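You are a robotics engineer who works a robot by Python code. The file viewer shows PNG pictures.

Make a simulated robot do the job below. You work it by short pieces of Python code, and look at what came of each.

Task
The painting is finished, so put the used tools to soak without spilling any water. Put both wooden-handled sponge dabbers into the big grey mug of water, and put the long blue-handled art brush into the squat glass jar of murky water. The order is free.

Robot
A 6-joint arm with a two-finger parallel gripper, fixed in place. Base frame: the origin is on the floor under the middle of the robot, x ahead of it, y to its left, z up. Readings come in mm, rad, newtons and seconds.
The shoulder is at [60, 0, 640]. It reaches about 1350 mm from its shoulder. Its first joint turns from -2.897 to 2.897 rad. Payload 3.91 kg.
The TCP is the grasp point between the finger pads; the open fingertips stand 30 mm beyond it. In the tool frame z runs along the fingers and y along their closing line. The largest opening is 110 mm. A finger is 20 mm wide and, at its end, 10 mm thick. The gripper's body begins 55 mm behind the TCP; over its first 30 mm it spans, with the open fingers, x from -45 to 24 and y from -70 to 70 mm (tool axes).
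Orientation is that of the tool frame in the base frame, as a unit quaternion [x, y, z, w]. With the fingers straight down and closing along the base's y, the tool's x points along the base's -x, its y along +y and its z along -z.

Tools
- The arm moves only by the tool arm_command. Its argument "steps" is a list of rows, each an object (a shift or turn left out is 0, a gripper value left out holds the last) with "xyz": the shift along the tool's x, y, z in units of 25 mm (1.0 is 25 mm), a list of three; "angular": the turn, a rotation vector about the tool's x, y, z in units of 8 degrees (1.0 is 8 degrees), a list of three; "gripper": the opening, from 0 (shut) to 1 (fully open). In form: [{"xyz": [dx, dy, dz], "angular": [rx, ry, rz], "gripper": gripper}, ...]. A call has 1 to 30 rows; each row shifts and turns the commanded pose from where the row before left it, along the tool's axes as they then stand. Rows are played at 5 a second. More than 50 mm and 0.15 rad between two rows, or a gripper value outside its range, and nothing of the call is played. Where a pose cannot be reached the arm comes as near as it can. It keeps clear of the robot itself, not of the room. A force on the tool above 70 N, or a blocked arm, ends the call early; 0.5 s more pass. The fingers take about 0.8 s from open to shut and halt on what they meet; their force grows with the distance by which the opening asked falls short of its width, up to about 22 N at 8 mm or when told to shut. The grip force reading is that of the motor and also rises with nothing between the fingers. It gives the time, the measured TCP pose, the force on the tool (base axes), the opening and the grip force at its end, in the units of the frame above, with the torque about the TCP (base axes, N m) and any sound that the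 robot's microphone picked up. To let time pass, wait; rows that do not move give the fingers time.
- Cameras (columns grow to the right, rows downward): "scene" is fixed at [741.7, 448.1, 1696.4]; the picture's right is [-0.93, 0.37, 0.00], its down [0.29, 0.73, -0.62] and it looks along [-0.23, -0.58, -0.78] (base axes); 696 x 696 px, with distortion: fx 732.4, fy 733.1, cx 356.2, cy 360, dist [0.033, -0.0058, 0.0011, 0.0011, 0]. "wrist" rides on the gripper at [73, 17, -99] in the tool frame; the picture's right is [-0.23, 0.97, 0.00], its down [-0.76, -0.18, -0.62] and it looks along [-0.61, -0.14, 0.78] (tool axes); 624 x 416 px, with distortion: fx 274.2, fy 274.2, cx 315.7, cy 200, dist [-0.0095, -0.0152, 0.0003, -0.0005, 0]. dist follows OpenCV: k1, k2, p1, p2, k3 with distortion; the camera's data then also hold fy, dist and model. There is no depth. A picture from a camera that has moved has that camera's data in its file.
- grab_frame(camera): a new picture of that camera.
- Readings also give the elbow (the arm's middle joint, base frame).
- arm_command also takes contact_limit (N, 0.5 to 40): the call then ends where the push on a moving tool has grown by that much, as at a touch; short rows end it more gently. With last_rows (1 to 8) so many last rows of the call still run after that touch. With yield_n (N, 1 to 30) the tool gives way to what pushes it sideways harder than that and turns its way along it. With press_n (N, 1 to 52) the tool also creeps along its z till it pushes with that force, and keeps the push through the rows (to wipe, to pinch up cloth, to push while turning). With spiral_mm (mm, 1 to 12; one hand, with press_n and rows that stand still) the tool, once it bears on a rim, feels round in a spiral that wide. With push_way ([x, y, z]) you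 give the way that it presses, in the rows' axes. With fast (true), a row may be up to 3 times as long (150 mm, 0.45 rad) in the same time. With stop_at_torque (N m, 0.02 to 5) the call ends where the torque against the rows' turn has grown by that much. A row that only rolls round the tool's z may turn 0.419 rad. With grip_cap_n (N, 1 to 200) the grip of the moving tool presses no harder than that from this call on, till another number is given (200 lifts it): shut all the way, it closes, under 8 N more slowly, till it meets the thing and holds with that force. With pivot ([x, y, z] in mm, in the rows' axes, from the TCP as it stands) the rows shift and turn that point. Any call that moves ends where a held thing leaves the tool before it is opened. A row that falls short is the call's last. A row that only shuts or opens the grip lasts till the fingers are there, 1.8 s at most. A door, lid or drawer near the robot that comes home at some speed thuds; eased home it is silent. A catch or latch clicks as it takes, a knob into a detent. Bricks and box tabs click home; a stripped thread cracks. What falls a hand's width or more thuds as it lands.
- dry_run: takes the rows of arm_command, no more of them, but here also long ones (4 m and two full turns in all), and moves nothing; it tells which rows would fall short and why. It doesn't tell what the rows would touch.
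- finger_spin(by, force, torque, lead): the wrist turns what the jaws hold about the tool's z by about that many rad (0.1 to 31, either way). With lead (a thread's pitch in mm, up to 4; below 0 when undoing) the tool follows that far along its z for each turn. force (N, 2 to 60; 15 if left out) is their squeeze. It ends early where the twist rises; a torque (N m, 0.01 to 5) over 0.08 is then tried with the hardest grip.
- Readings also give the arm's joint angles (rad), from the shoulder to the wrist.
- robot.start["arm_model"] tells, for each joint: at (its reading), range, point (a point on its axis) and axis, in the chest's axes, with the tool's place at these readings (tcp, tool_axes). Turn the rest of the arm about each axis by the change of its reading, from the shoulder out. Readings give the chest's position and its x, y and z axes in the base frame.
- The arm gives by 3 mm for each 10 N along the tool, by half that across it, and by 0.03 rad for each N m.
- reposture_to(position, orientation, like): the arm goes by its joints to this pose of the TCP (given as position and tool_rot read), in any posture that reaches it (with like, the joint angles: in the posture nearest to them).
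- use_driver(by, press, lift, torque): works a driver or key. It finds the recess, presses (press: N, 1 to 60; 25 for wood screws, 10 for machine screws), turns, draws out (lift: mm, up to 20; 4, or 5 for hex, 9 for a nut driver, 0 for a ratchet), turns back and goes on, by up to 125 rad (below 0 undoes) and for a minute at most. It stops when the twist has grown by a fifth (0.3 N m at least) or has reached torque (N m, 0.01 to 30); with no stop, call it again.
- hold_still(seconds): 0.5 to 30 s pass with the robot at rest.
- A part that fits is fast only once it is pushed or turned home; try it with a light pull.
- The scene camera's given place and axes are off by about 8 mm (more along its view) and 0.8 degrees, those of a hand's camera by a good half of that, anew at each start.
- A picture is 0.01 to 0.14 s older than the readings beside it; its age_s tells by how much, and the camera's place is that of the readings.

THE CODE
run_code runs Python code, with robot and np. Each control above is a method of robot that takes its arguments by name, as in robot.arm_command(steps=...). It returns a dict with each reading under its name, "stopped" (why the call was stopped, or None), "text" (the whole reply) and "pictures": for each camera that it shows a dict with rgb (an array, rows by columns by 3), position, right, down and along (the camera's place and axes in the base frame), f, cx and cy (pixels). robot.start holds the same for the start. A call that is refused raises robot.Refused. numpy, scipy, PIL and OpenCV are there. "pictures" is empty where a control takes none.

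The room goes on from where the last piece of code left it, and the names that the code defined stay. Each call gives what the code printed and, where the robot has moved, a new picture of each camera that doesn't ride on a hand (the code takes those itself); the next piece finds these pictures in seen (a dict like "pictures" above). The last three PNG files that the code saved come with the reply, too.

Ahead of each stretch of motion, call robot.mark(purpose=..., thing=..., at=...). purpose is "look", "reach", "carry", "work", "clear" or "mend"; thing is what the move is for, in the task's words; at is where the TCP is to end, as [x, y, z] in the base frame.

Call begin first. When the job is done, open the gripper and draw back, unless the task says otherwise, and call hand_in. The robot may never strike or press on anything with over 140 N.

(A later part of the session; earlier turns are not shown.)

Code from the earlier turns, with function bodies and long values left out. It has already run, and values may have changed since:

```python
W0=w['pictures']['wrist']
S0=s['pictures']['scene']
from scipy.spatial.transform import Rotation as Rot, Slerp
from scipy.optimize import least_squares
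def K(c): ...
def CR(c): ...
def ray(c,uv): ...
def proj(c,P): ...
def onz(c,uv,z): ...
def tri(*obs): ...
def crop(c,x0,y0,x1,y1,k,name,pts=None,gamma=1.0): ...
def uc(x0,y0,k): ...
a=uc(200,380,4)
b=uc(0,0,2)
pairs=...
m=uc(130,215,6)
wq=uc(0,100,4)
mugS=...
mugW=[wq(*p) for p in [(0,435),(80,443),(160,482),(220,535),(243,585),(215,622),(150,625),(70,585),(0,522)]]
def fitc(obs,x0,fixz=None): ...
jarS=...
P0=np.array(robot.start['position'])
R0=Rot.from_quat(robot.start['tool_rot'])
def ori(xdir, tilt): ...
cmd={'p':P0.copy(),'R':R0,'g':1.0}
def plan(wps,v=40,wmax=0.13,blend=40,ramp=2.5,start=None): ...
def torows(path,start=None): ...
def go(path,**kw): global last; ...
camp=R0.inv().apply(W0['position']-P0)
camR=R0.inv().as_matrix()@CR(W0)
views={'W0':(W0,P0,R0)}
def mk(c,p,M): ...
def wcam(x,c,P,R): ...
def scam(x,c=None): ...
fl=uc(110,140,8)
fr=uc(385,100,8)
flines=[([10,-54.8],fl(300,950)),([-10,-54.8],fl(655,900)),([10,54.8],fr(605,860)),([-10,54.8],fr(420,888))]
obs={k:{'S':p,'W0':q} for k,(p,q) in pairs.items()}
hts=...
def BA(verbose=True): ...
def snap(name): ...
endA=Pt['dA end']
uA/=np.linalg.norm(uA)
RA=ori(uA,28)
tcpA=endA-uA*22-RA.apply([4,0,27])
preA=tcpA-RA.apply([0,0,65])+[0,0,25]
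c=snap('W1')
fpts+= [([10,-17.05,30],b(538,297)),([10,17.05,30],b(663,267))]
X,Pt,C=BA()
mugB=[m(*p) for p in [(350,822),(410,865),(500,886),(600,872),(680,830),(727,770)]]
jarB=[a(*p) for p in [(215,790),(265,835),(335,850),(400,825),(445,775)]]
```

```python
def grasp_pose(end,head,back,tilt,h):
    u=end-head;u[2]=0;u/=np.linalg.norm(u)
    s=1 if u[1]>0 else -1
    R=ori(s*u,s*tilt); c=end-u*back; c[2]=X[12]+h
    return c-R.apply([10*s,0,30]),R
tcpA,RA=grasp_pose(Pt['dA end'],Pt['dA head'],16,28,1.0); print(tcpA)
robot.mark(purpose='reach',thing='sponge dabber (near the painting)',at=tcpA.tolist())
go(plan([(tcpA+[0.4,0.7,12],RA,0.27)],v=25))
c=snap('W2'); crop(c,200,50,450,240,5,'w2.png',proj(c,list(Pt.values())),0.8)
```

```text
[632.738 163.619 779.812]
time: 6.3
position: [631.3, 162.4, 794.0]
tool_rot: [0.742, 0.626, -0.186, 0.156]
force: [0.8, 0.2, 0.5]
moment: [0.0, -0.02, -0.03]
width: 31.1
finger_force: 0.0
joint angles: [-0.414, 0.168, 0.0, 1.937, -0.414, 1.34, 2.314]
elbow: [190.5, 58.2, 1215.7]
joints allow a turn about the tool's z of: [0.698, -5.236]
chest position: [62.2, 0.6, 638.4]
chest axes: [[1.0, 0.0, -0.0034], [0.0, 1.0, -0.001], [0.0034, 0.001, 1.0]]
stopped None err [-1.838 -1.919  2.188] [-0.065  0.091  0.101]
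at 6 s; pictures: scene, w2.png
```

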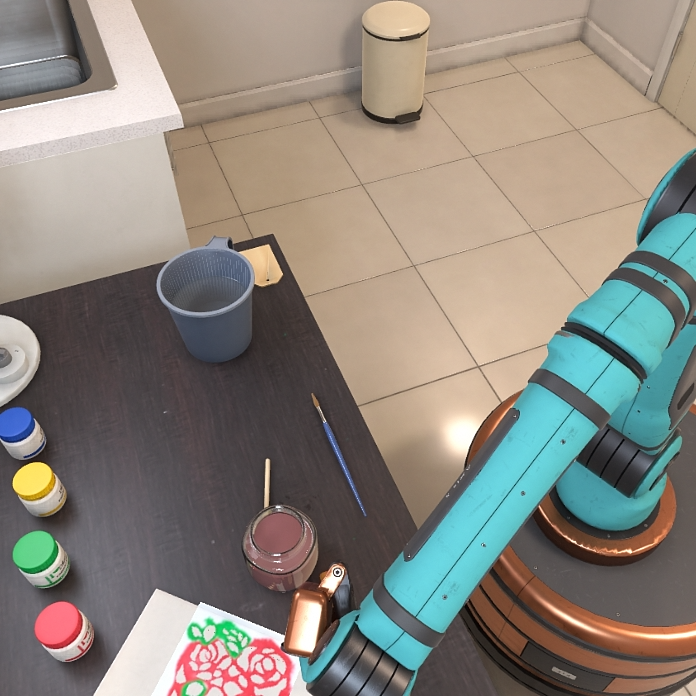

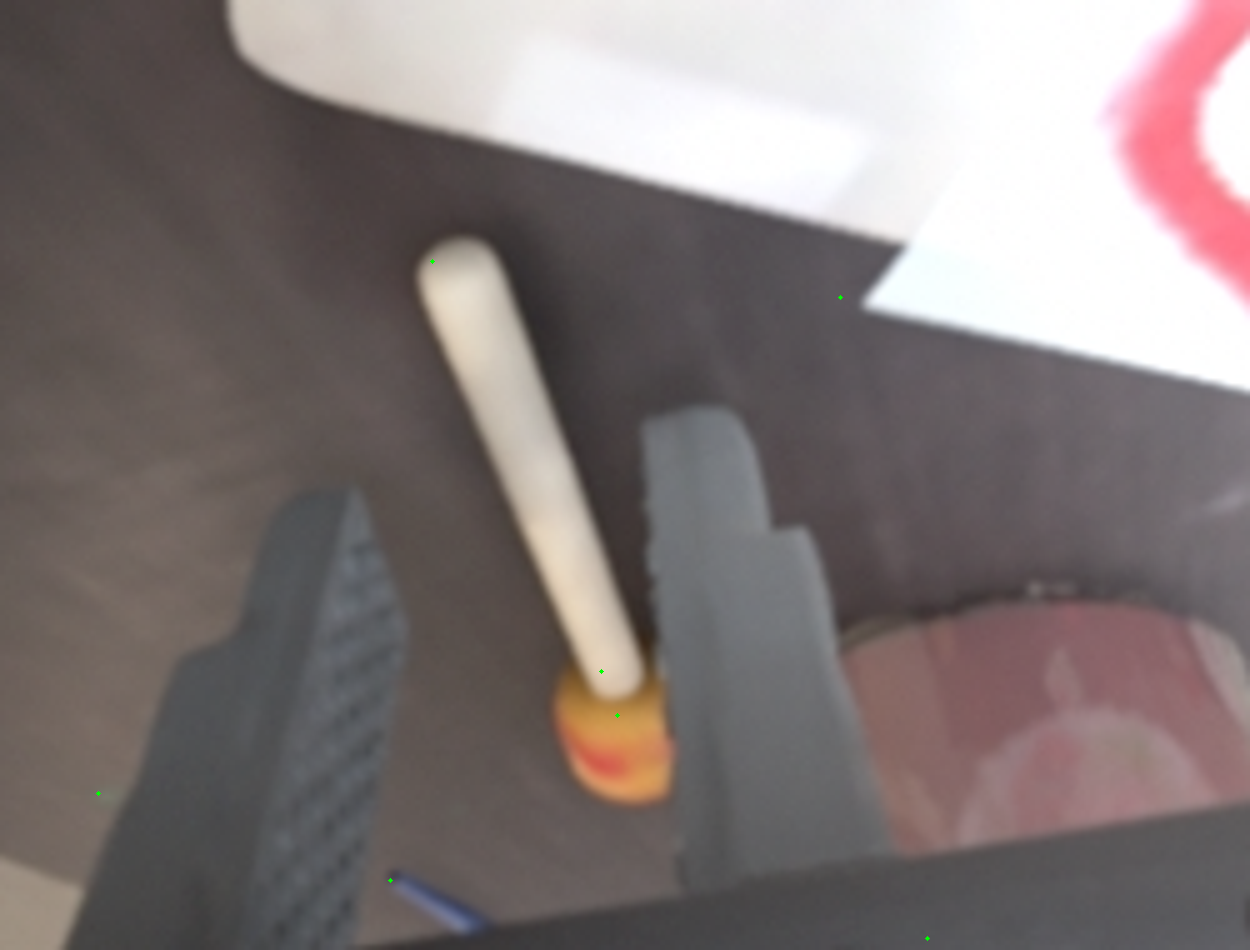

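```python
print([ (k,v[1]) for k,v in views.items()])
q=uc(200,50,5)
obs['dA end']['W2']=q(462,272); obs['dA neck']['W2']=q(616,674); obs['paper2']['W2']=q(860,306); obs['green']['W2']=q(108,803); obs['brush end']['W2']=q(392,877)
def BA(verbose=True):
    names=list(obs); vn=list(views); n0=13+6*len(vn)
    def cams(x):
        d={}
        for i,k in enumerate(vn):
            c,P,R=views[k];e=x[13+6*i:19+6*i]
            d[k]=wcam(x,c,P+e[:3],Rot.from_rotvec(np.radians(e[3:]))*R)
        d['S']=scam(x); return d
    c0=cams(np.concatenate([X,np.zeros(n0-13)]))
    X0=np.concatenate([X,np.zeros(n0-13)]+[tri(*[(c0[v],p) for v,p in obs[k].items()])[0] for k in names])
    def f(x):
        cs=cams(x); r=list(x[0:3]/4)+list(x[3:6]/.4)+list(x[6:9]/7)+list(x[9:12]/.6)+list((x[13:n0].reshape(-1,6)/[.5,.5,.5,.1,.1,.1]).ravel())
        ct=wcam(x,W0,np.zeros(3),Rot.identity())
        for P,p in fpts: r+=list((proj(ct,P)[0]-p)/1.0)
        for xy,p in flines:
            A,B=proj(ct,[xy+[20],xy+[-25]]);d=(B-A)/np.linalg.norm(B-A);e=np.array(p)-A;r.append((d[0]*e[1]-d[1]*e[0])/1.5)
        for i,k in enumerate(names):
            P=x[n0+3*i:n0+3+3*i]
            for v,p in obs[k].items(): r+=list((proj(cs[v],P)[0]-p)/.7)
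            if k in hts: r.append((P[2]-x[12]-hts[k][0])/hts[k][1])
        if 'ztouch' in globals(): r.append((x[12]-ztouch)/.7)
        return np.array(r)
    s=least_squares(f,X0,loss='soft_l1',max_nfev=40);x=s.x
    sd=np.sqrt(np.diag(np.linalg.inv(s.jac.T@s.jac)))
    Pt={k:x[n0+3*i:n0+3+3*i] for i,k in enumerate(names)}
    if verbose:
        print(x[:13]);print(sd[:13]);print('rms',np.std(s.fun),abs(s.fun).max()); print(x[13:n0].reshape(-1,6))
        for i,k in enumerate(names): print(k,Pt[k],sd[n0+3*i:n0+3+3*i])
    return x[:13],Pt,cams(x)
X,Pt,C=BA()
```

```text
[('W0', array([ 450. ,  320.6, 1191.9])), ('W1', array([644.547, 190.703, 848.044])), ('W2', array([633.594, 161.741, 794.616]))]
[ -0.146   7.674  -4.84    0.092  -0.281   0.121  -7.042  -7.686  -6.74    0.103   0.423  -0.423 749.62 ]
[0.536 0.573 0.781 0.154 0.201 0.228 7.996 6.072 6.933 0.392 0.477 0.302 1.587]
rms 0.6010207391741533 1.9184611265344493
[[-0.03  -0.173  0.045 -0.067  0.017 -0.039]
 [ 0.933 -0.203  0.216 -0.036 -0.021  0.016]
 [-0.607  0.577 -0.242  0.004  0.003  0.013]]
brush tip [ 539.083 -213.438  756.48 ] [2.258 4.507 4.455]
brush end [540.036  10.898 751.159] [1.64  2.109 1.758]
ferrule [ 538.827 -156.675  754.639] [2.084 3.155 2.087]
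dB end [ 639.498 -127.575  753.716] [1.844 3.092 1.865]
dA end [636.492 174.554 754.404] [1.074 1.624 1.868]
dA neck [622.169  92.639 759.038] [1.099 1.893 1.563]
dA head [619.883  80.775 761.331] [1.213 1.996 1.799]
green [518.063  80.2   749.614] [1.668 1.622 1.587]
paper1 [831.955   5.447 751.67 ] [1.572 2.909 1.851]
paper2 [671.674 146.453 751.412] [0.869 1.786 1.738]
at 6 s; pictures: none, as the robot has not moved
```

```python
cmd['p']=np.array([632.7,162.2,794.2])
tcpA,_=grasp_pose(Pt['dA end'],Pt['dA head'],16,28,0.7); print(tcpA)
def line(p,R,g,n):
    sl=Slerp([0,1],Rot.concatenate([cmd['R'],R]))
    return [(cmd['p']+(np.array(p)-cmd['p'])*t,sl(t),g) for t in np.arange(1,n+1)/n]
r=go(line(tcpA,RA,0.27,4),contact_limit=3)
if not r['stopped'] and abs(r['force'][2])<4:
    r=go([(cmd['p'],cmd['R'],0.0)])
c=snap('W3'); crop(c,200,50,450,240,5,'w3.png',proj(c,list(Pt.values())),0.8); print(views.pop('W3')[1])
```

```text
[634.618 163.973 781.503]
time: 7.5
position: [633.2, 164.0, 781.4]
tool_rot: [0.743, 0.624, -0.184, 0.156]
force: [0.1, -0.1, 1.5]
moment: [-0.01, -0.05, 0.0]
width: 31.1
finger_force: 0.0
joint angles: [-0.415, 0.182, 0.0, 1.946, -0.415, 1.321, 2.327]
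elbow: [197.4, 62.6, 1216.0]
joints allow a turn about the tool's z of: [0.698, -5.236]
chest position: [62.2, 0.7, 638.4]
chest axes: [[1.0, 0.0, -0.0034], [0.0, 1.0, -0.001], [0.0034, 0.001, 1.0]]
stopped None err [-1.418  0.027 -0.103] [ 0.054 -0.136 -0.105]
time: 8.3
position: [634.3, 164.6, 782.1]
tool_rot: [0.742, 0.624, -0.186, 0.156]
force: [-0.6, 0.1, 1.6]
mean force: [0.44, -0.01, 2.13]
moment: [-0.01, 0.02, 0.0]
width: 6.4
finger_force: 22.0
joint angles: [-0.415, 0.182, 0.0, 1.944, -0.417, 1.321, 2.327]
elbow: [201.8, 63.3, 1213.2]
joints allow a turn about the tool's z of: [0.698, -5.236]
chest position: [62.2, 0.7, 638.4]
chest axes: [[1.0, 0.0, -0.0034], [0.0, 1.0, -0.0011], [0.0034, 0.0011, 1.0]]
stopped None err [-0.318  0.627  0.597] [-0.107  0.055 -0.069]
[636.304 164.312 780.568]
at 9 s; pictures: scene, w3.png
```

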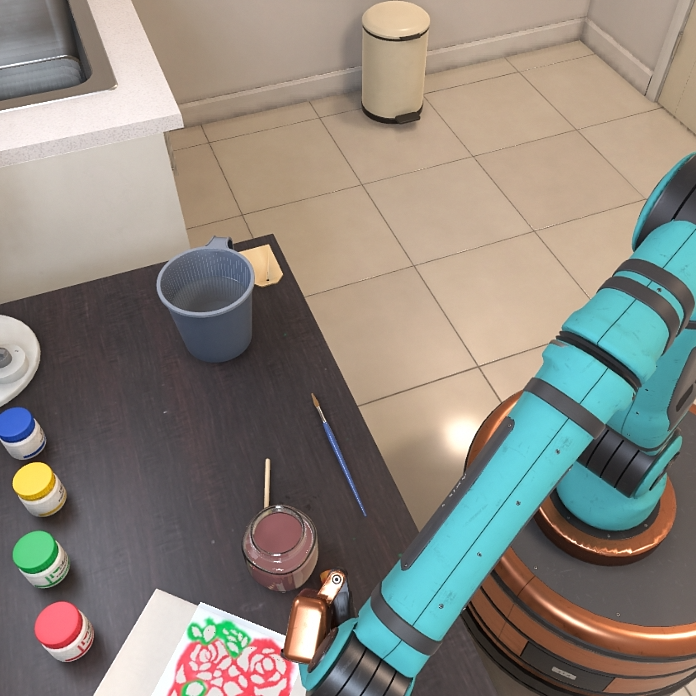

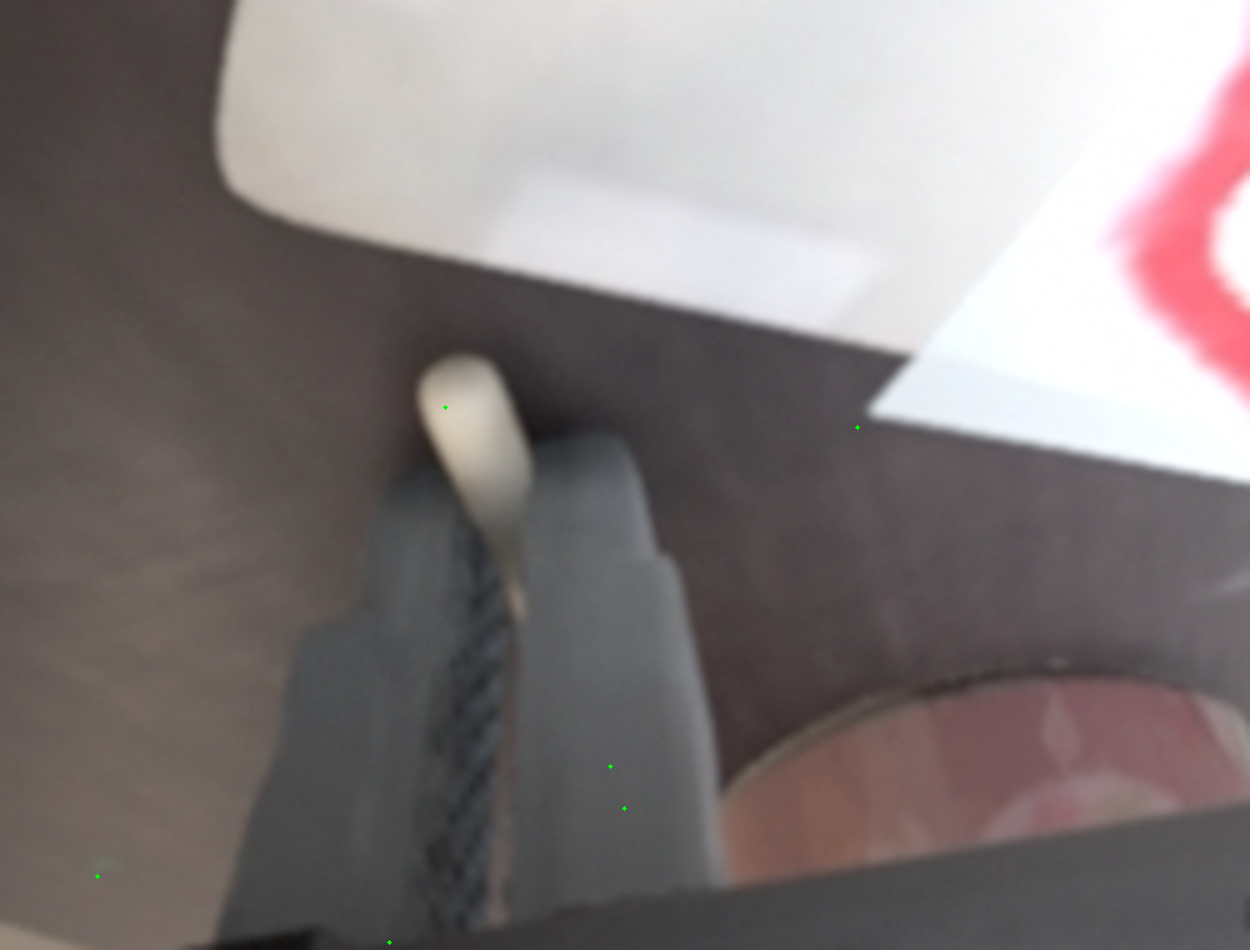

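```python
ztouch=750.4
X,Pt,C=BA(False); print(X)
S=C['S']
def intool(c,P,R): return mk(c,R.inv().apply(c['position']-np.array(P)),R.inv().as_matrix()@CR(c))
print('bracket pivot',tri((intool(S,P0,R0),(608,505)),(intool(S,cmd['p'],cmd['R']),(337,578))))
print('box',tri((intool(S,P0,R0),(670,555)),(intool(S,cmd['p'],cmd['R']),(306,626))))
print('mug',fitc([(S,mugS),(C['W0'],mugW)],[680,-380,850,70]))
print('mug base',fitc([(S,mugB)],[680,-380,714,50],X[12]+2))
for z in (875,885,895): print(z,fitc([(S,mugS)],[680,-380,z,70],z),fitc([(C['W0'],mugW)],[680,-380,z,70],z))
def circ(c,r,z,n=60): 
    t=np.linspace(0,2*np.pi,n,endpoint=False); return np.c_[c[0]+r*np.cos(t),c[1]+r*np.sin(t),np.full(n,z)]
mc=[644,-388]
pts=np.vstack([circ(mc,76,884),circ(mc,58,752),circ(mc,65,825,30)])
crop(S,130,215,300,385,6,'m.png',proj(S,pts)); crop(C['W0'],0,150,120,270,8,'m2.png',proj(C['W0'],pts),0.7)
crop(seen['scene'],240,540,420,696,6,'g.png')
for k in ('dA end','dA neck','dA head'): print(k,cmd['R'].inv().apply(Pt[k]-cmd['p']))
```

```text
[ -0.035   7.587  -4.863   0.07   -0.325   0.093  -6.991  -7.514  -8.042   0.087   0.434  -0.404 750.272]
bracket pivot (array([ -86.413,    0.26 , -140.781]), [2.2, 2.2])
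box (array([-43.071,  32.119, -96.521]), [10.4, 10.4])
mug (array([ 646.02 , -389.931,  878.805,   75.217]), np.float64(4.101114298385137))
mug base (array([ 643.028, -386.185,  649.664,   58.109]), np.float64(0.2662772519913023))
875 (array([ 643.742, -395.488, -302.411,   76.933]), np.float64(1.2288149873655634)) (array([ 652.322, -393.171,  909.509,   73.19 ]), np.float64(4.492169241106048))
885 (array([ 644.86 , -385.209,  884.995,   75.987]), np.float64(1.2137070570289283)) (array([ 645.787, -375.679,  902.144,   71.454]), np.float64(4.385638842865872))
895 (array([ 645.979, -374.929,  890.357,   75.041]), np.float64(1.1985991268538616)) (array([ 639.253, -358.185,  839.77 ,   69.719]), np.float64(4.279108507322694))
dA end [22.328  0.137 18.123]
dA neck [-53.156  -0.002  53.155]
dA head [-64.881  -0.221  56.737]
at 9 s; pictures: m.png, m2.png, g.png
```

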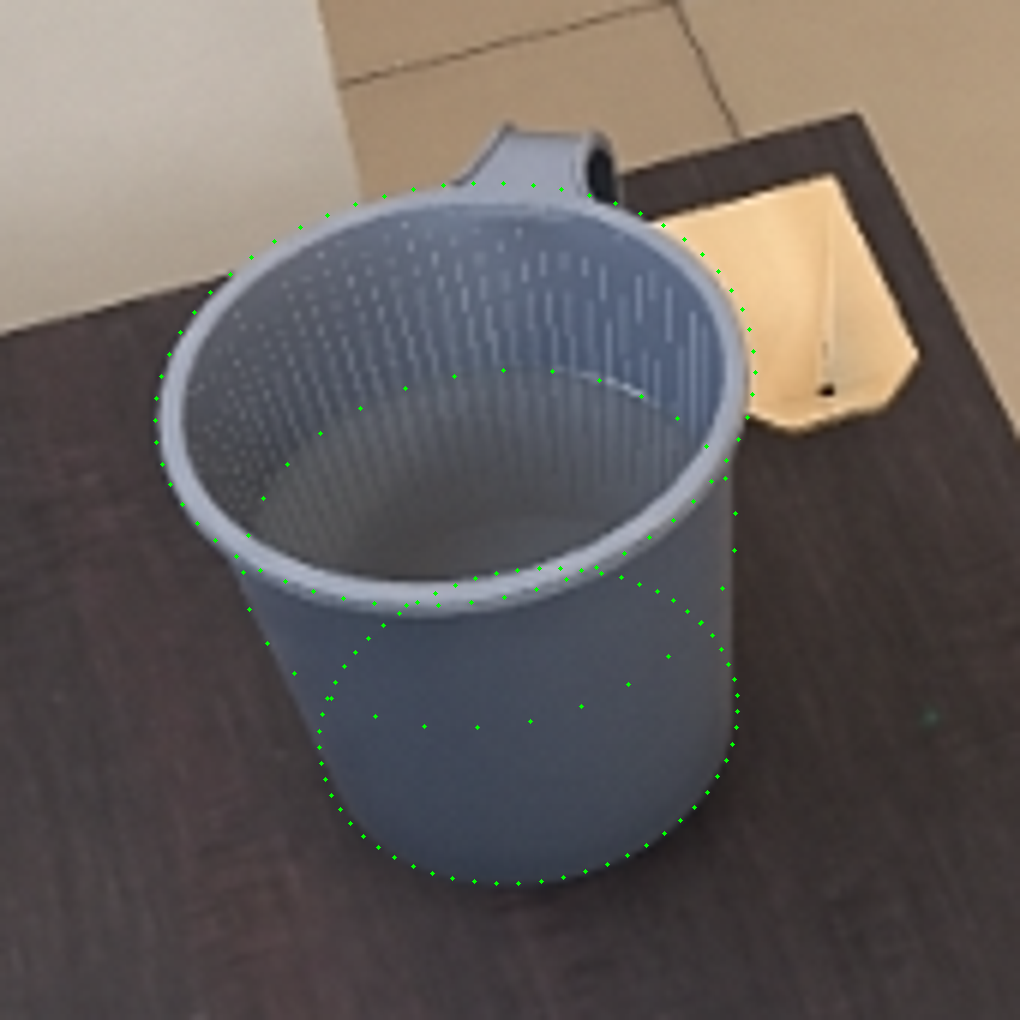

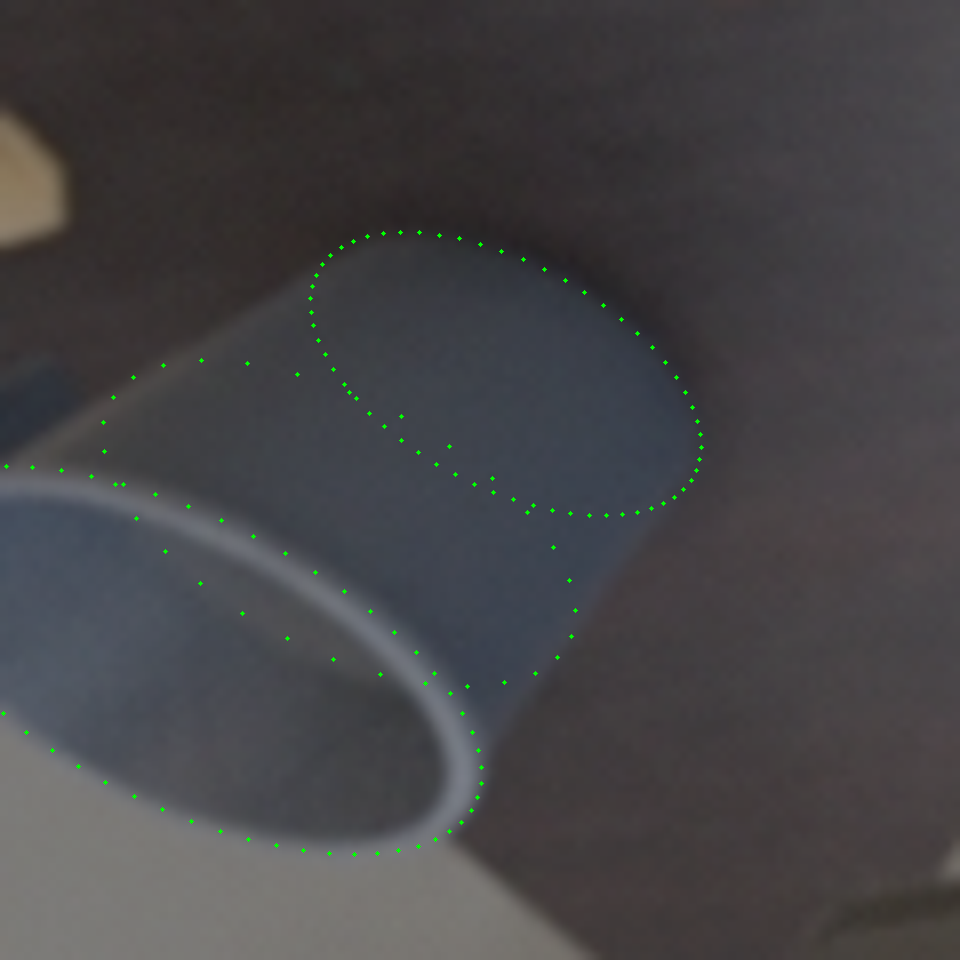

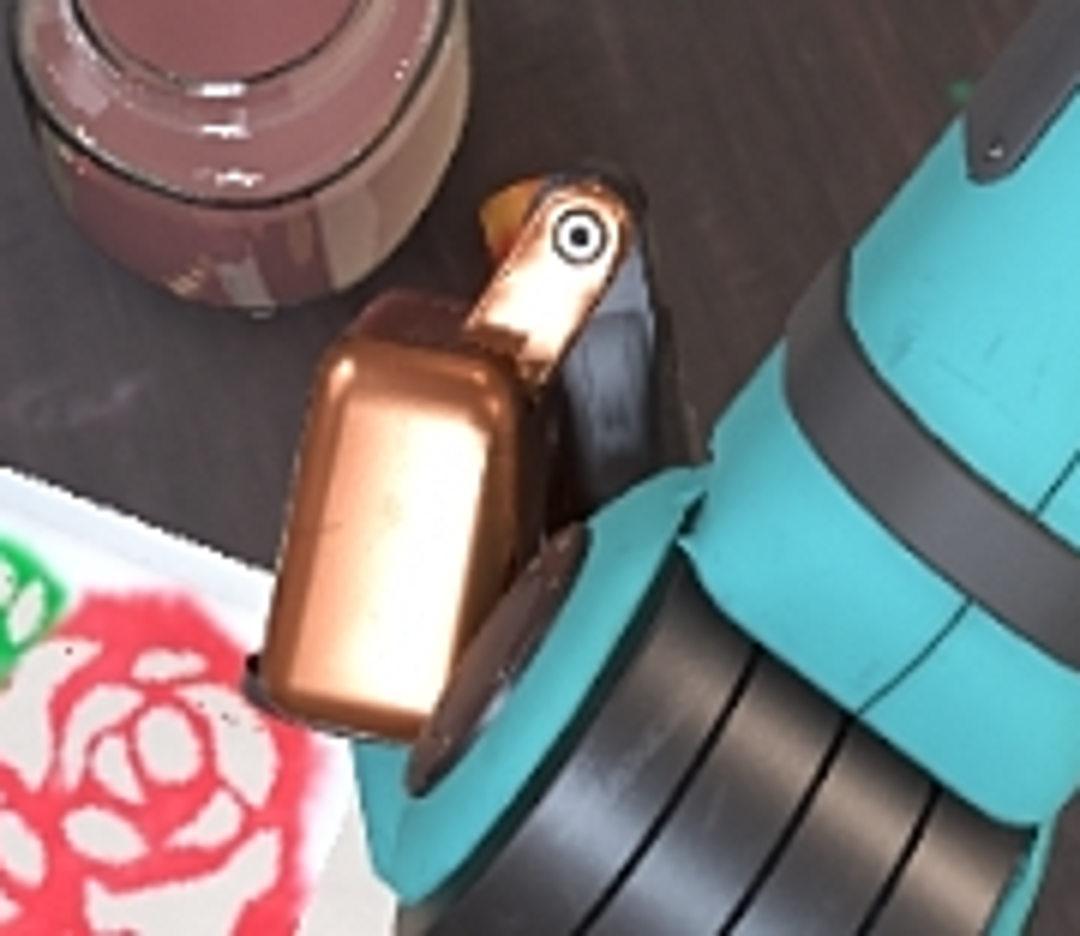

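```python
mc=np.array([644.,-387.])
heldA={k:cmd['R'].inv().apply(Pt[k]-cmd['p']) for k in ('dA end','dA neck','dA head')}
RAp=RA*Rot.from_rotvec([0,np.radians(48),0]); print(RAp.as_matrix())
putA=np.array([636,-367,864.])
path=plan([([624,176,900],RA,0),([630,-150,1005],RA*Rot.from_rotvec([0,np.radians(30),0]),0),([636,-367,1000],RAp,0)],v=36,blend=55)
print(len(path))
d=robot.dry_run(steps=torows(path+[(putA,RAp,0)]))['text'];print(d)
if 'every row' in d:
    robot.mark(purpose='carry',thing='sponge dabber, into the grey mug',at=putA.tolist())
    go(path)
    c=snap('W4'); crop(c,0,0,624,416,2,'w4.png',proj(c,np.vstack([circ(mc,76,884)]+[cmd['p']+cmd['R'].apply(v) for v in heldA.values()])),0.8)
```

```text
[[ 0.16   0.985  0.058]
 [ 0.926 -0.17   0.337]
 [ 0.342  0.    -0.94 ]]
21
every row is in reach
time: 16.6
position: [633.6, -368.5, 997.5]
tool_rot: [0.753, 0.635, 0.133, -0.112]
force: [0.3, 0.2, 0.2]
moment: [-0.03, -0.03, 0.02]
width: 6.4
finger_force: 22.2
joint angles: [0.663, 0.192, 0.0, 1.497, 0.311, 1.614, 1.066]
elbow: [186.0, -99.8, 1215.5]
joints allow a turn about the tool's z of: [1.92, -4.014]
chest position: [62.0, -1.0, 639.5]
chest axes: [[1.0, -0.0001, -0.0034], [0.0001, 1.0, 0.0018], [0.0034, -0.0018, 1.0]]
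stopped None err [-2.4 -1.5 -2.5] [ 0.019 -0.017  0.093]
at 17 s; pictures: scene, w4.png
```

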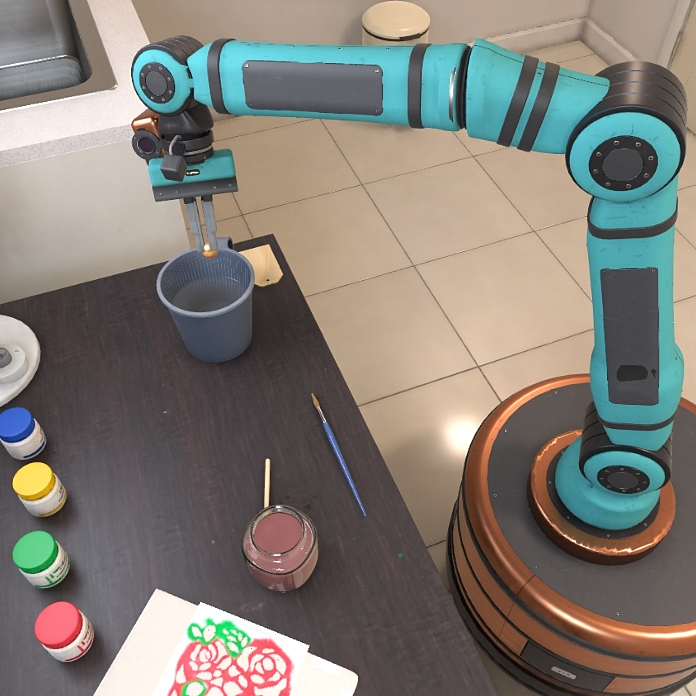

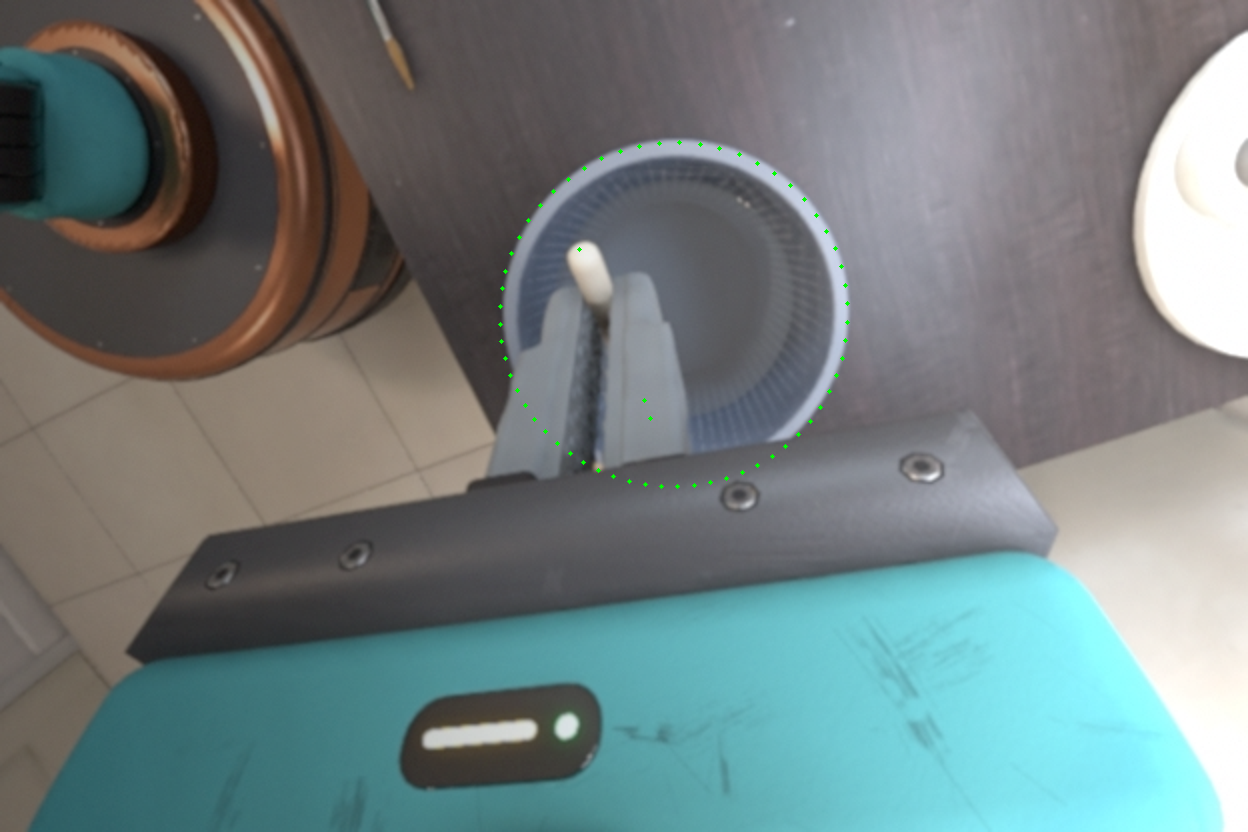

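```python
def held(hd): return np.array([cmd['p']+cmd['R'].apply(v) for v in hd.values()])
print(views['W4'][1])
crop(seen['scene'],130,150,300,330,6,'g.png',proj(S,np.vstack([held(heldA),cmd['p']+cmd['R'].apply([[24,70,-55],[24,-70,-55],[10,0,30]])])))
```

```text
[ 635.973 -369.256  998.382]
at 17 s; pictures: g.png
```

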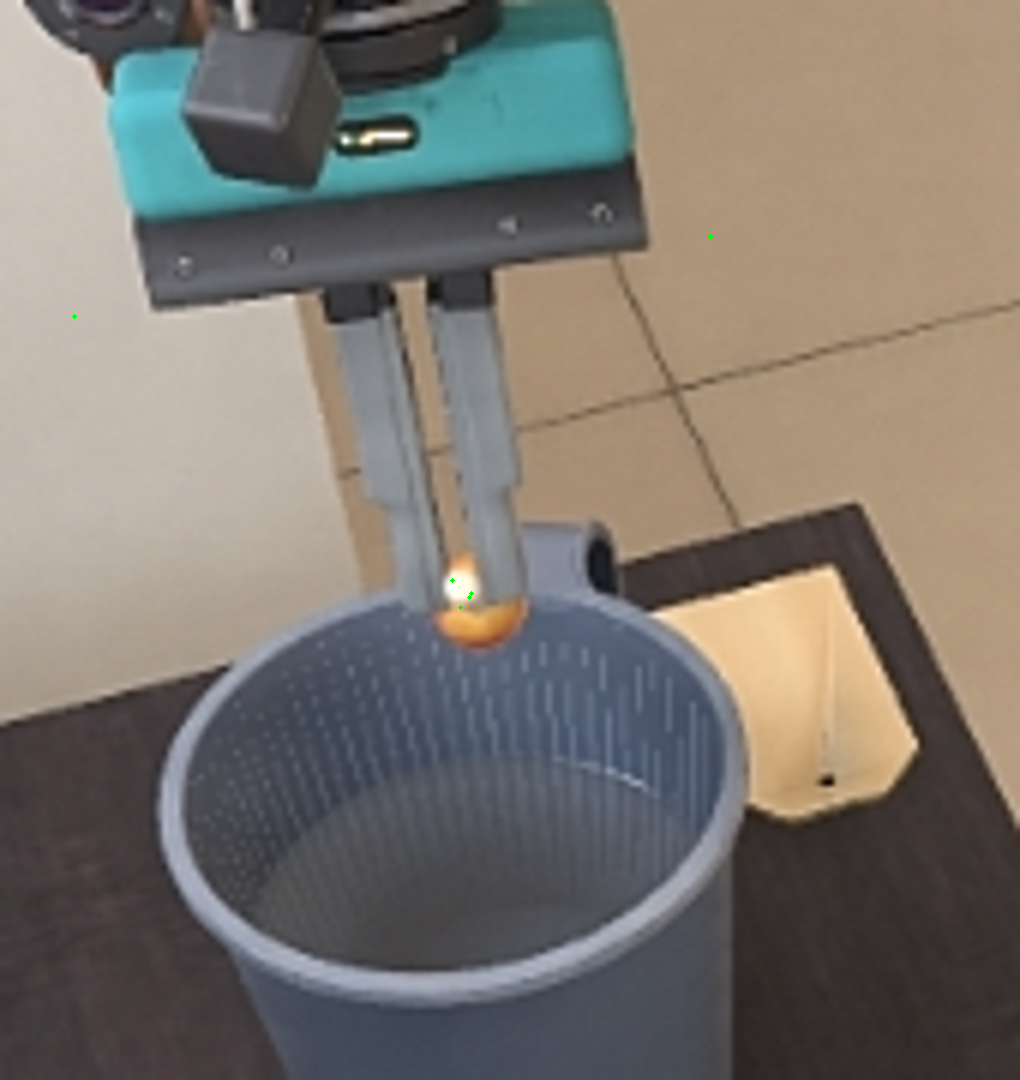

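```python
cmd['p']=np.array([635,-368.5,998.3])
putA=np.array([636,-368,865.])
go(plan([(putA,RAp,0)],v=15,ramp=3))
c=snap('W5'); crop(c,0,0,624,416,2,'w5.png',proj(c,np.vstack([circ(mc,76,884),held(heldA)])),0.8);print(views['W5'][1])
```

```text
time: 19.5
position: [636.1, -365.3, 864.2]
tool_rot: [0.753, 0.635, 0.134, -0.111]
force: [-0.1, -0.3, 0.2]
moment: [0.06, -0.01, -0.01]
width: 6.4
finger_force: 22.1
joint angles: [0.66, 0.229, 0.0, 1.698, 0.316, 1.388, 0.997]
elbow: [204.2, -108.8, 1207.1]
joints allow a turn about the tool's z of: [1.92, -4.014]
chest position: [62.1, -1.0, 639.5]
chest axes: [[1.0, 0.0, -0.0034], [0.0, 1.0, 0.0019], [0.0034, -0.0019, 1.0]]
stopped None err [ 0.1  2.7 -0.8] [ 0.006 -0.176  0.065]
[ 637.762 -366.77   864.504]
at 20 s; pictures: scene, w5.png
```

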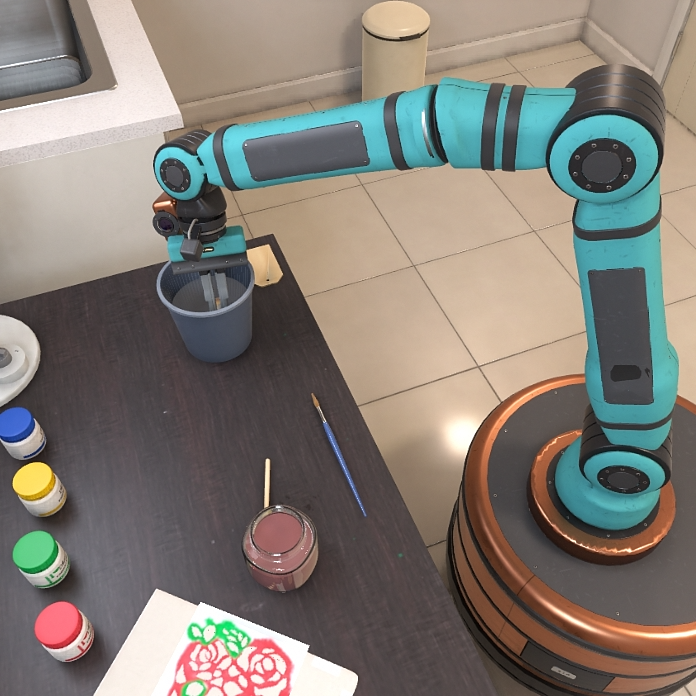

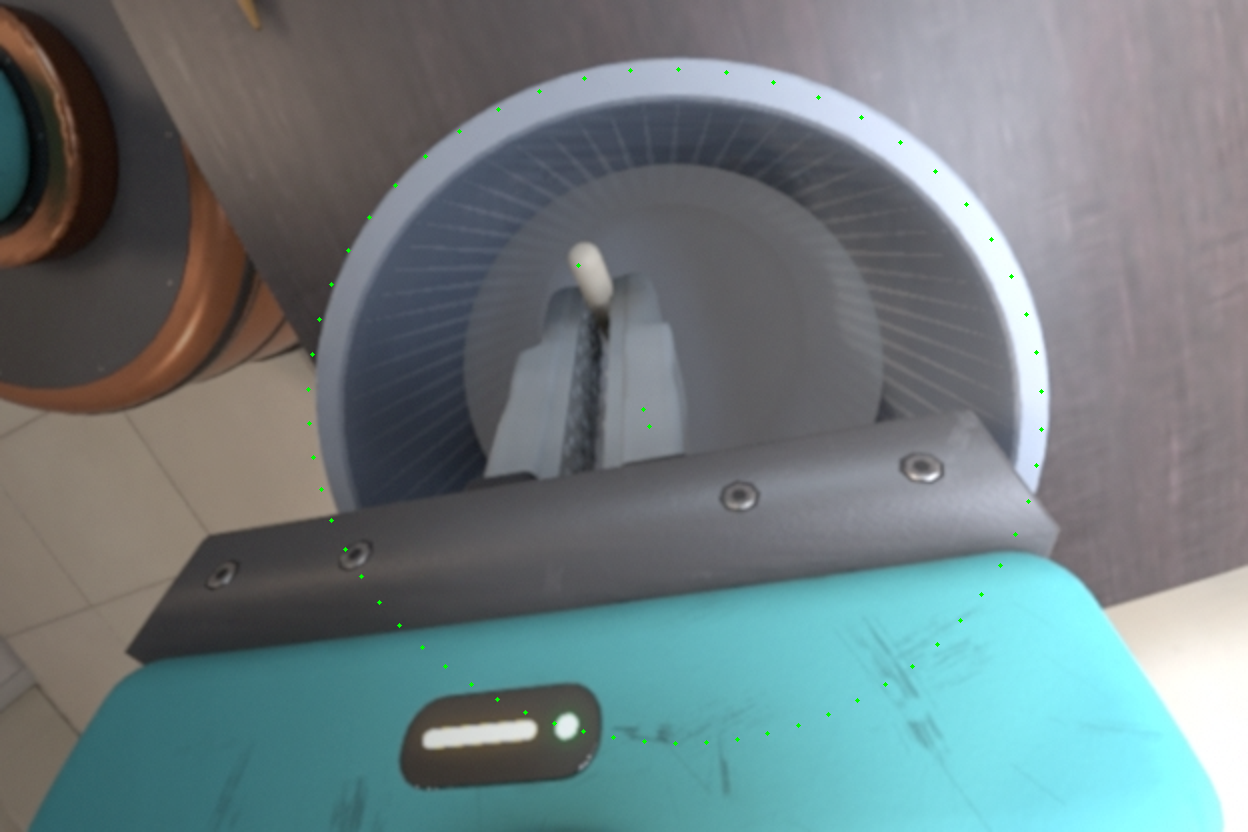

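```python
robot.mark(purpose='clear',thing='sponge dabber in the grey mug',at=[636,-368,960])
go([(cmd['p'],cmd['R'],0.27)])
c=snap('W6'); crop(c,130,20,550,280,3,'w6.png',None,0.7)
obs['brush tip']['W4']=b(412,90);obs['brush tip']['W5']=b(257,29)
views.pop('W6')
X,Pt,C=BA(False);S=C['S'];print(X,Pt)
print(onz(S,a(265,505),759),onz(C['W0'],wq(722,320),758),onz(C['W0'],wq(598,308),754.5),onz(S,a(271,314),754.5))
```

```text
time: 20.1
position: [636.5, -364.9, 864.5]
tool_rot: [0.753, 0.635, 0.134, -0.112]
force: [-0.2, 0.2, 0.1]
mean force: [0.23, 0.23, -0.03]
moment: [0.01, -0.04, 0.0]
width: 29.1
finger_force: 0.1
joint angles: [0.658, 0.229, 0.0, 1.698, 0.316, 1.389, 0.998]
elbow: [204.2, -108.8, 1207.1]
joints allow a turn about the tool's z of: [1.92, -4.014]
chest position: [62.1, -1.0, 639.5]
chest axes: [[1.0, 0.0, -0.0034], [0.0, 1.0, 0.0019], [0.0034, -0.0019, 1.0]]
stopped None err [ 0.5  3.1 -0.5] [ 0.092 -0.103  0.08 ]
[ -0.023   7.42   -5.01    0.048  -0.298   0.014  -7.57   -7.274  -8.517   0.086   0.437  -0.28  750.291] {'brush tip': array([ 540.323, -213.524,  755.406]), 'brush end': array([540.76 ,  11.571, 751.711]), 'ferrule': array([ 539.894, -155.672,  755.213]), 'dB end': array([ 640.325, -126.328,  754.364]), 'dA end': array([636.697, 175.15 , 755.088]), 'dA neck': array([622.546,  93.356, 759.595]), 'dA head': array([620.302,  81.534, 761.927]), 'green': array([518.759,  80.7  , 750.265]), 'paper1': array([831.956,   6.865, 752.265]), 'paper2': array([671.779, 147.215, 752.083])}
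[665.657 -50.877 759.   ] [663.417 -55.252 758.   ] [ 640.29  -125.923  754.5  ] [ 640.131 -126.477  754.5  ]
at 20 s; pictures: scene, w6.png
```

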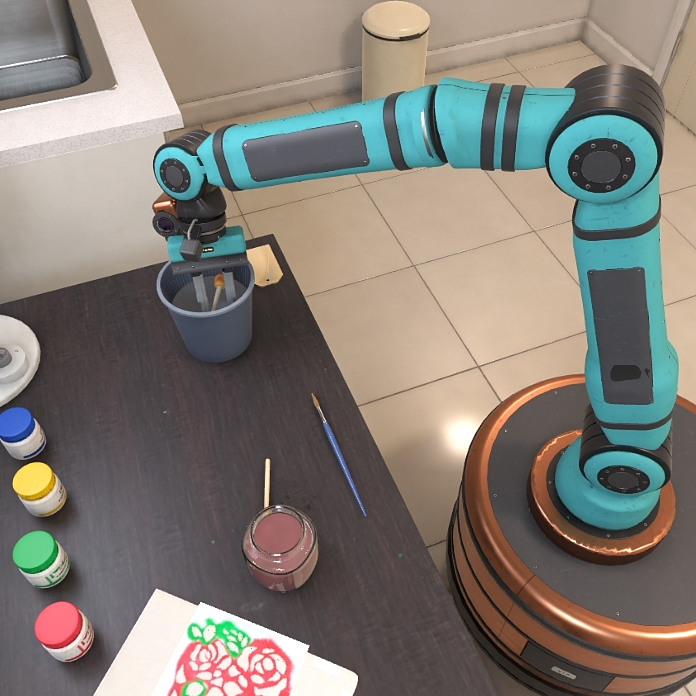

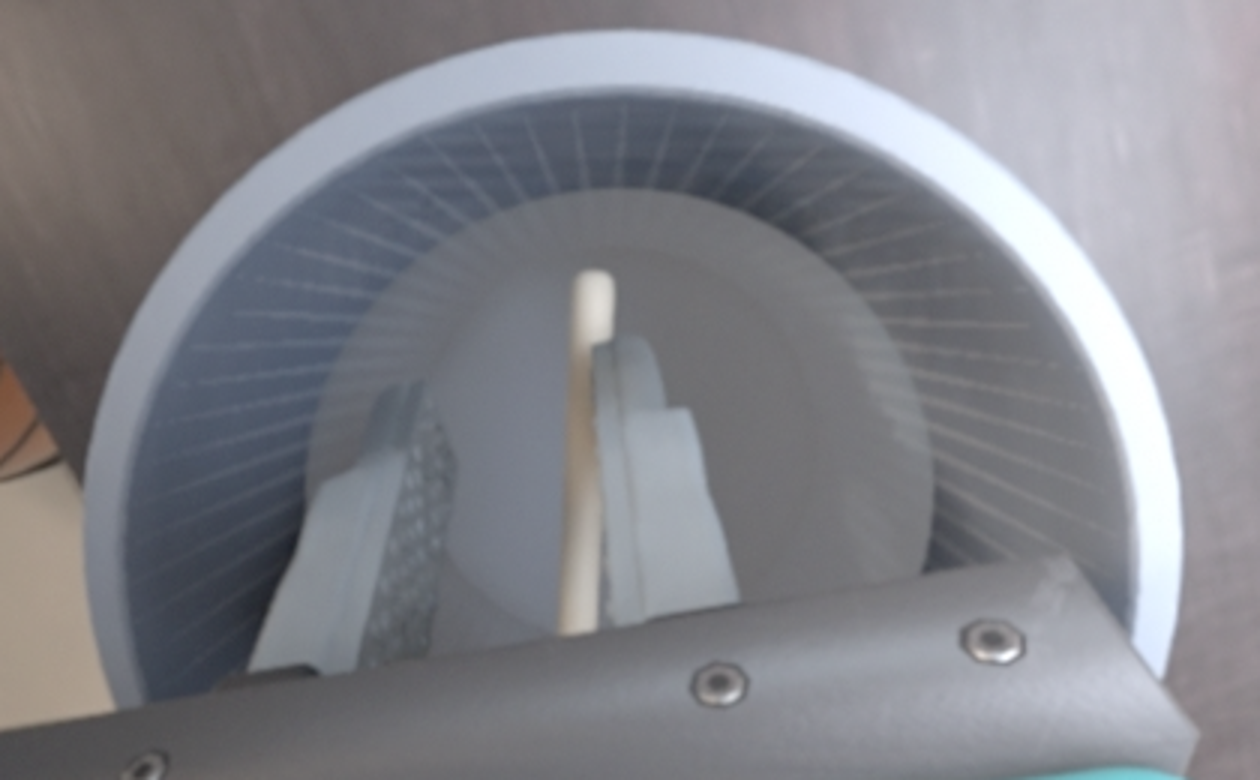

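```python
headB=np.array([671,-36,762.])
tcpB,RB=grasp_pose(Pt['dB end'],headB,16,28,0.5);print(tcpB)
cmd['p']=np.array([636.6,-365.7,864.4])
path=plan([([636,-362,965],RAp,.27),([637,-165,950],RB,.27),(tcpB+[-2,-8,60],RB,.27)],v=36,blend=50)
print(len(path),[p[0].round() for p in path])
d=robot.dry_run(steps=torows(path+[(tcpB,RB,0)]))['text'];print(d)
if 'every row' in d:
    robot.mark(purpose='reach',thing='second sponge dabber',at=tcpB.tolist())
    go(path)
    c=snap('W7'); crop(c,0,0,624,416,2,'w7.png',proj(c,[Pt[k] for k in ('dB end','ferrule','brush tip','brush end')]+[headB]),0.8);print(views['W7'][1])
```

```text
[ 643.781 -116.154  781.974]
14 [array([ 637., -365.,  878.]), array([ 636., -364.,  905.]), array([ 636., -360.,  936.]), array([ 636., -346.,  955.]), array([ 636., -320.,  961.]), array([ 636., -287.,  959.]), array([ 637., -253.,  957.]), array([ 637., -219.,  954.]), array([ 637., -188.,  948.]), array([ 638., -164.,  931.]), array([ 639., -148.,  905.]), array([ 640., -136.,  874.]), array([ 641., -128.,  853.]), array([ 642., -124.,  842.])]
every row is in reach
time: 26.0
position: [641.5, -122.4, 841.7]
tool_rot: [0.788, 0.566, 0.195, -0.141]
force: [-0.2, 0.7, -1.0]
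moment: [-0.01, 0.04, 0.0]
width: 29.1
finger_force: 0.0
joint angles: [0.372, 0.054, 0.0, 1.981, 0.529, 1.183, 1.302]
elbow: [132.2, -28.5, 1229.9]
joints allow a turn about the tool's z of: [1.571, -4.189]
chest position: [62.1, -0.3, 639.1]
chest axes: [[1.0, 0.0, -0.0031], [0.0, 1.0, 0.0008], [0.0031, -0.0008, 1.0]]
stopped None err [-0.281  1.754 -0.274] [-0.106  0.125  0.155]
[ 642.283 -123.71   842.379]
at 26 s; pictures: scene, w7.png
```

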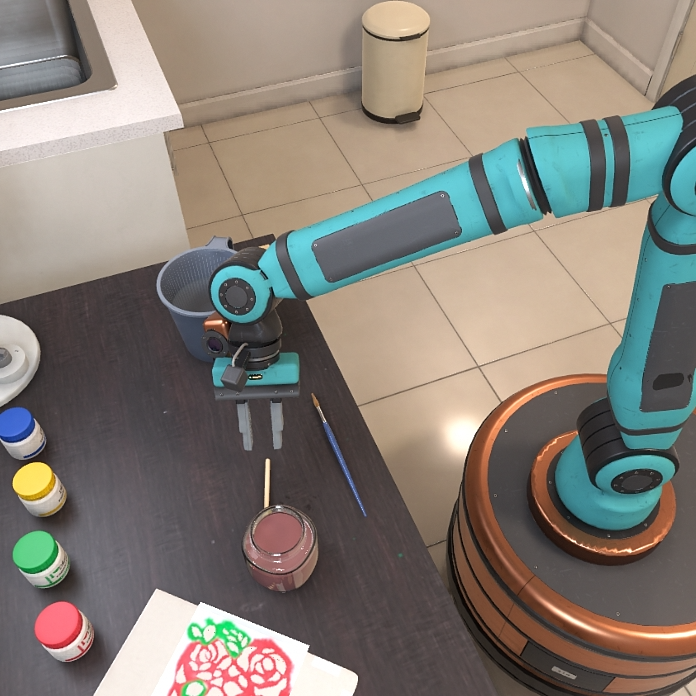

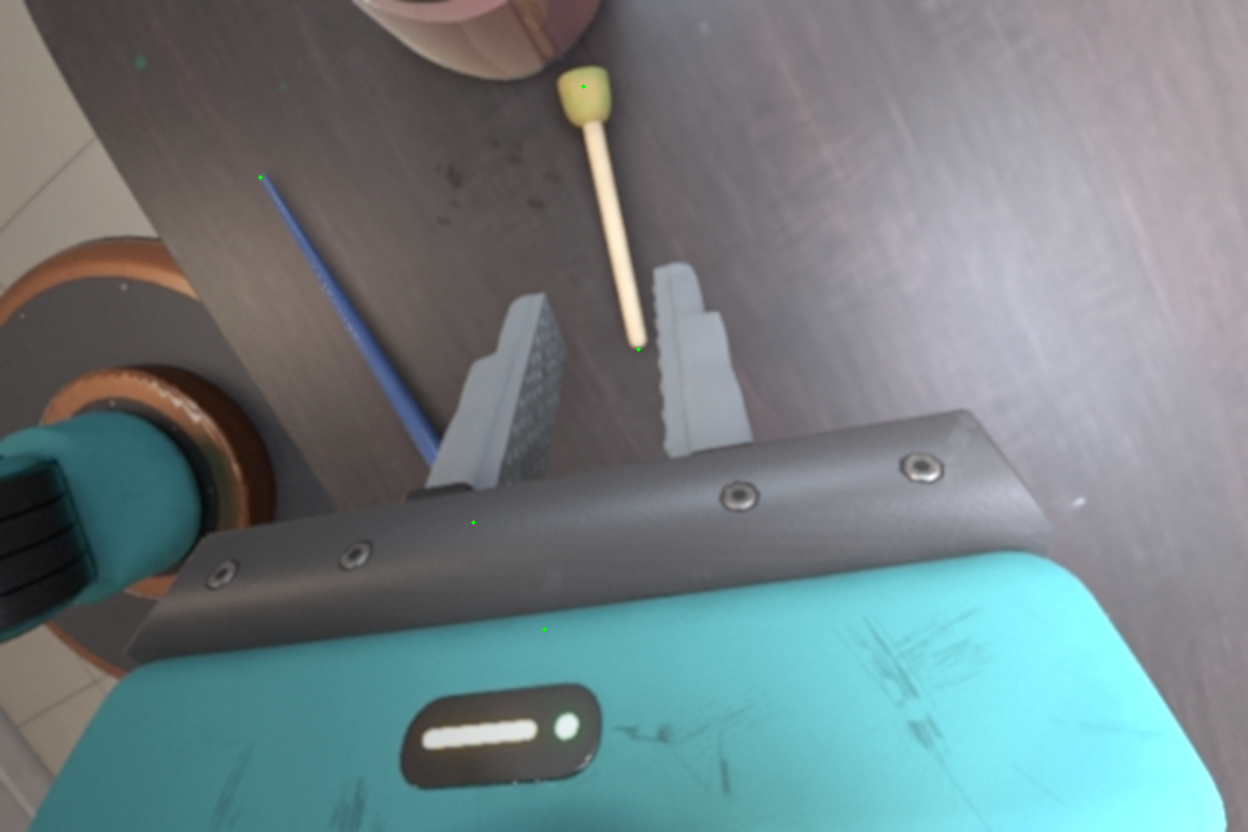

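```python
obs['dB end']['W7']=b(638,347);obs['brush end']['W7']=b(263,175);obs['green']['W7']=b(139,62)
X,Pt,C=BA(False);S=C['S']
headB=onz(C['W7'],b(585,96),761.5);tipB=onz(C['W7'],b(582,71),762.5);print(headB,tipB,Pt['dB end'])
tcpB,_=grasp_pose(Pt['dB end'],headB,16,28,0.5);print(tcpB)
cmd['p']=np.array([641.9,-123.3,842.0])
go(plan([(tcpB+[0,0,7],RB,.27)],v=25))
r=go(line(tcpB,RB,0.27,2),contact_limit=3)
if not r['stopped'] and abs(r['force'][2])<4:
    r=go([(cmd['p'],cmd['R'],0.0)])
c=snap('W8'); crop(c,180,0,430,240,4,'w8.png',proj(c,[Pt['dB end'],headB]),0.8); print(views.pop('W8')[1])
```

```text
[669.748 -38.746 761.5  ] [673.062 -31.589 762.5  ] [ 640.373 -125.548  754.467]
[ 643.818 -115.37   781.878]
time: 28.7
position: [643.0, -115.8, 788.0]
tool_rot: [0.789, 0.566, 0.195, -0.141]
force: [0.5, 0.4, -0.4]
moment: [-0.03, -0.01, 0.0]
width: 29.1
finger_force: 0.2
joint angles: [0.358, 0.093, 0.0, 2.042, 0.555, 1.093, 1.257]
elbow: [154.1, -35.4, 1225.2]
joints allow a turn about the tool's z of: [1.745, -4.189]
chest position: [62.2, -0.3, 639.1]
chest axes: [[1.0, 0.0, -0.0032], [0.0, 1.0, 0.0008], [0.0032, -0.0008, 1.0]]
stopped None err [-0.818 -0.43  -0.878] [-0.122  0.148  0.091]
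time: 29.6
position: [644.1, -115.6, 782.5]
tool_rot: [0.788, 0.566, 0.195, -0.141]
force: [0.3, -0.2, 0.4]
moment: [0.0, 0.01, -0.01]
width: 29.1
finger_force: 0.1
joint angles: [0.358, 0.096, 0.0, 2.049, 0.559, 1.082, 1.25]
elbow: [157.2, -34.3, 1229.0]
joints allow a turn about the tool's z of: [1.745, -4.189]
chest position: [62.2, -0.3, 639.1]
chest axes: [[1.0, 0.0, -0.0032], [0.0, 1.0, 0.0008], [0.0032, -0.0008, 1.0]]
stopped None err [ 0.282 -0.23   0.622] [-0.106  0.125  0.155]
time: 30.2
position: [643.9, -116.1, 782.2]
tool_rot: [0.788, 0.565, 0.198, -0.144]
force: [0.1, -0.1, 1.0]
mean force: [0.49, 0.13, 0.33]
moment: [-0.03, 0.0, 0.01]
width: 5.3
finger_force: 22.2
joint angles: [0.361, 0.098, 0.0, 2.051, 0.567, 1.086, 1.241]
elbow: [157.7, -38.2, 1225.3]
joints allow a turn about the tool's z of: [1.745, -4.189]
chest position: [62.1, -0.3, 639.1]
chest axes: [[1.0, 0.0, -0.0032], [0.0, 1.0, 0.0008], [0.0032, -0.0008, 1.0]]
stopped None err [ 0.082 -0.73   0.322] [0.382 0.064 0.084]
[ 645.159 -117.138  781.722]
at 30 s; pictures: scene, w8.png
```

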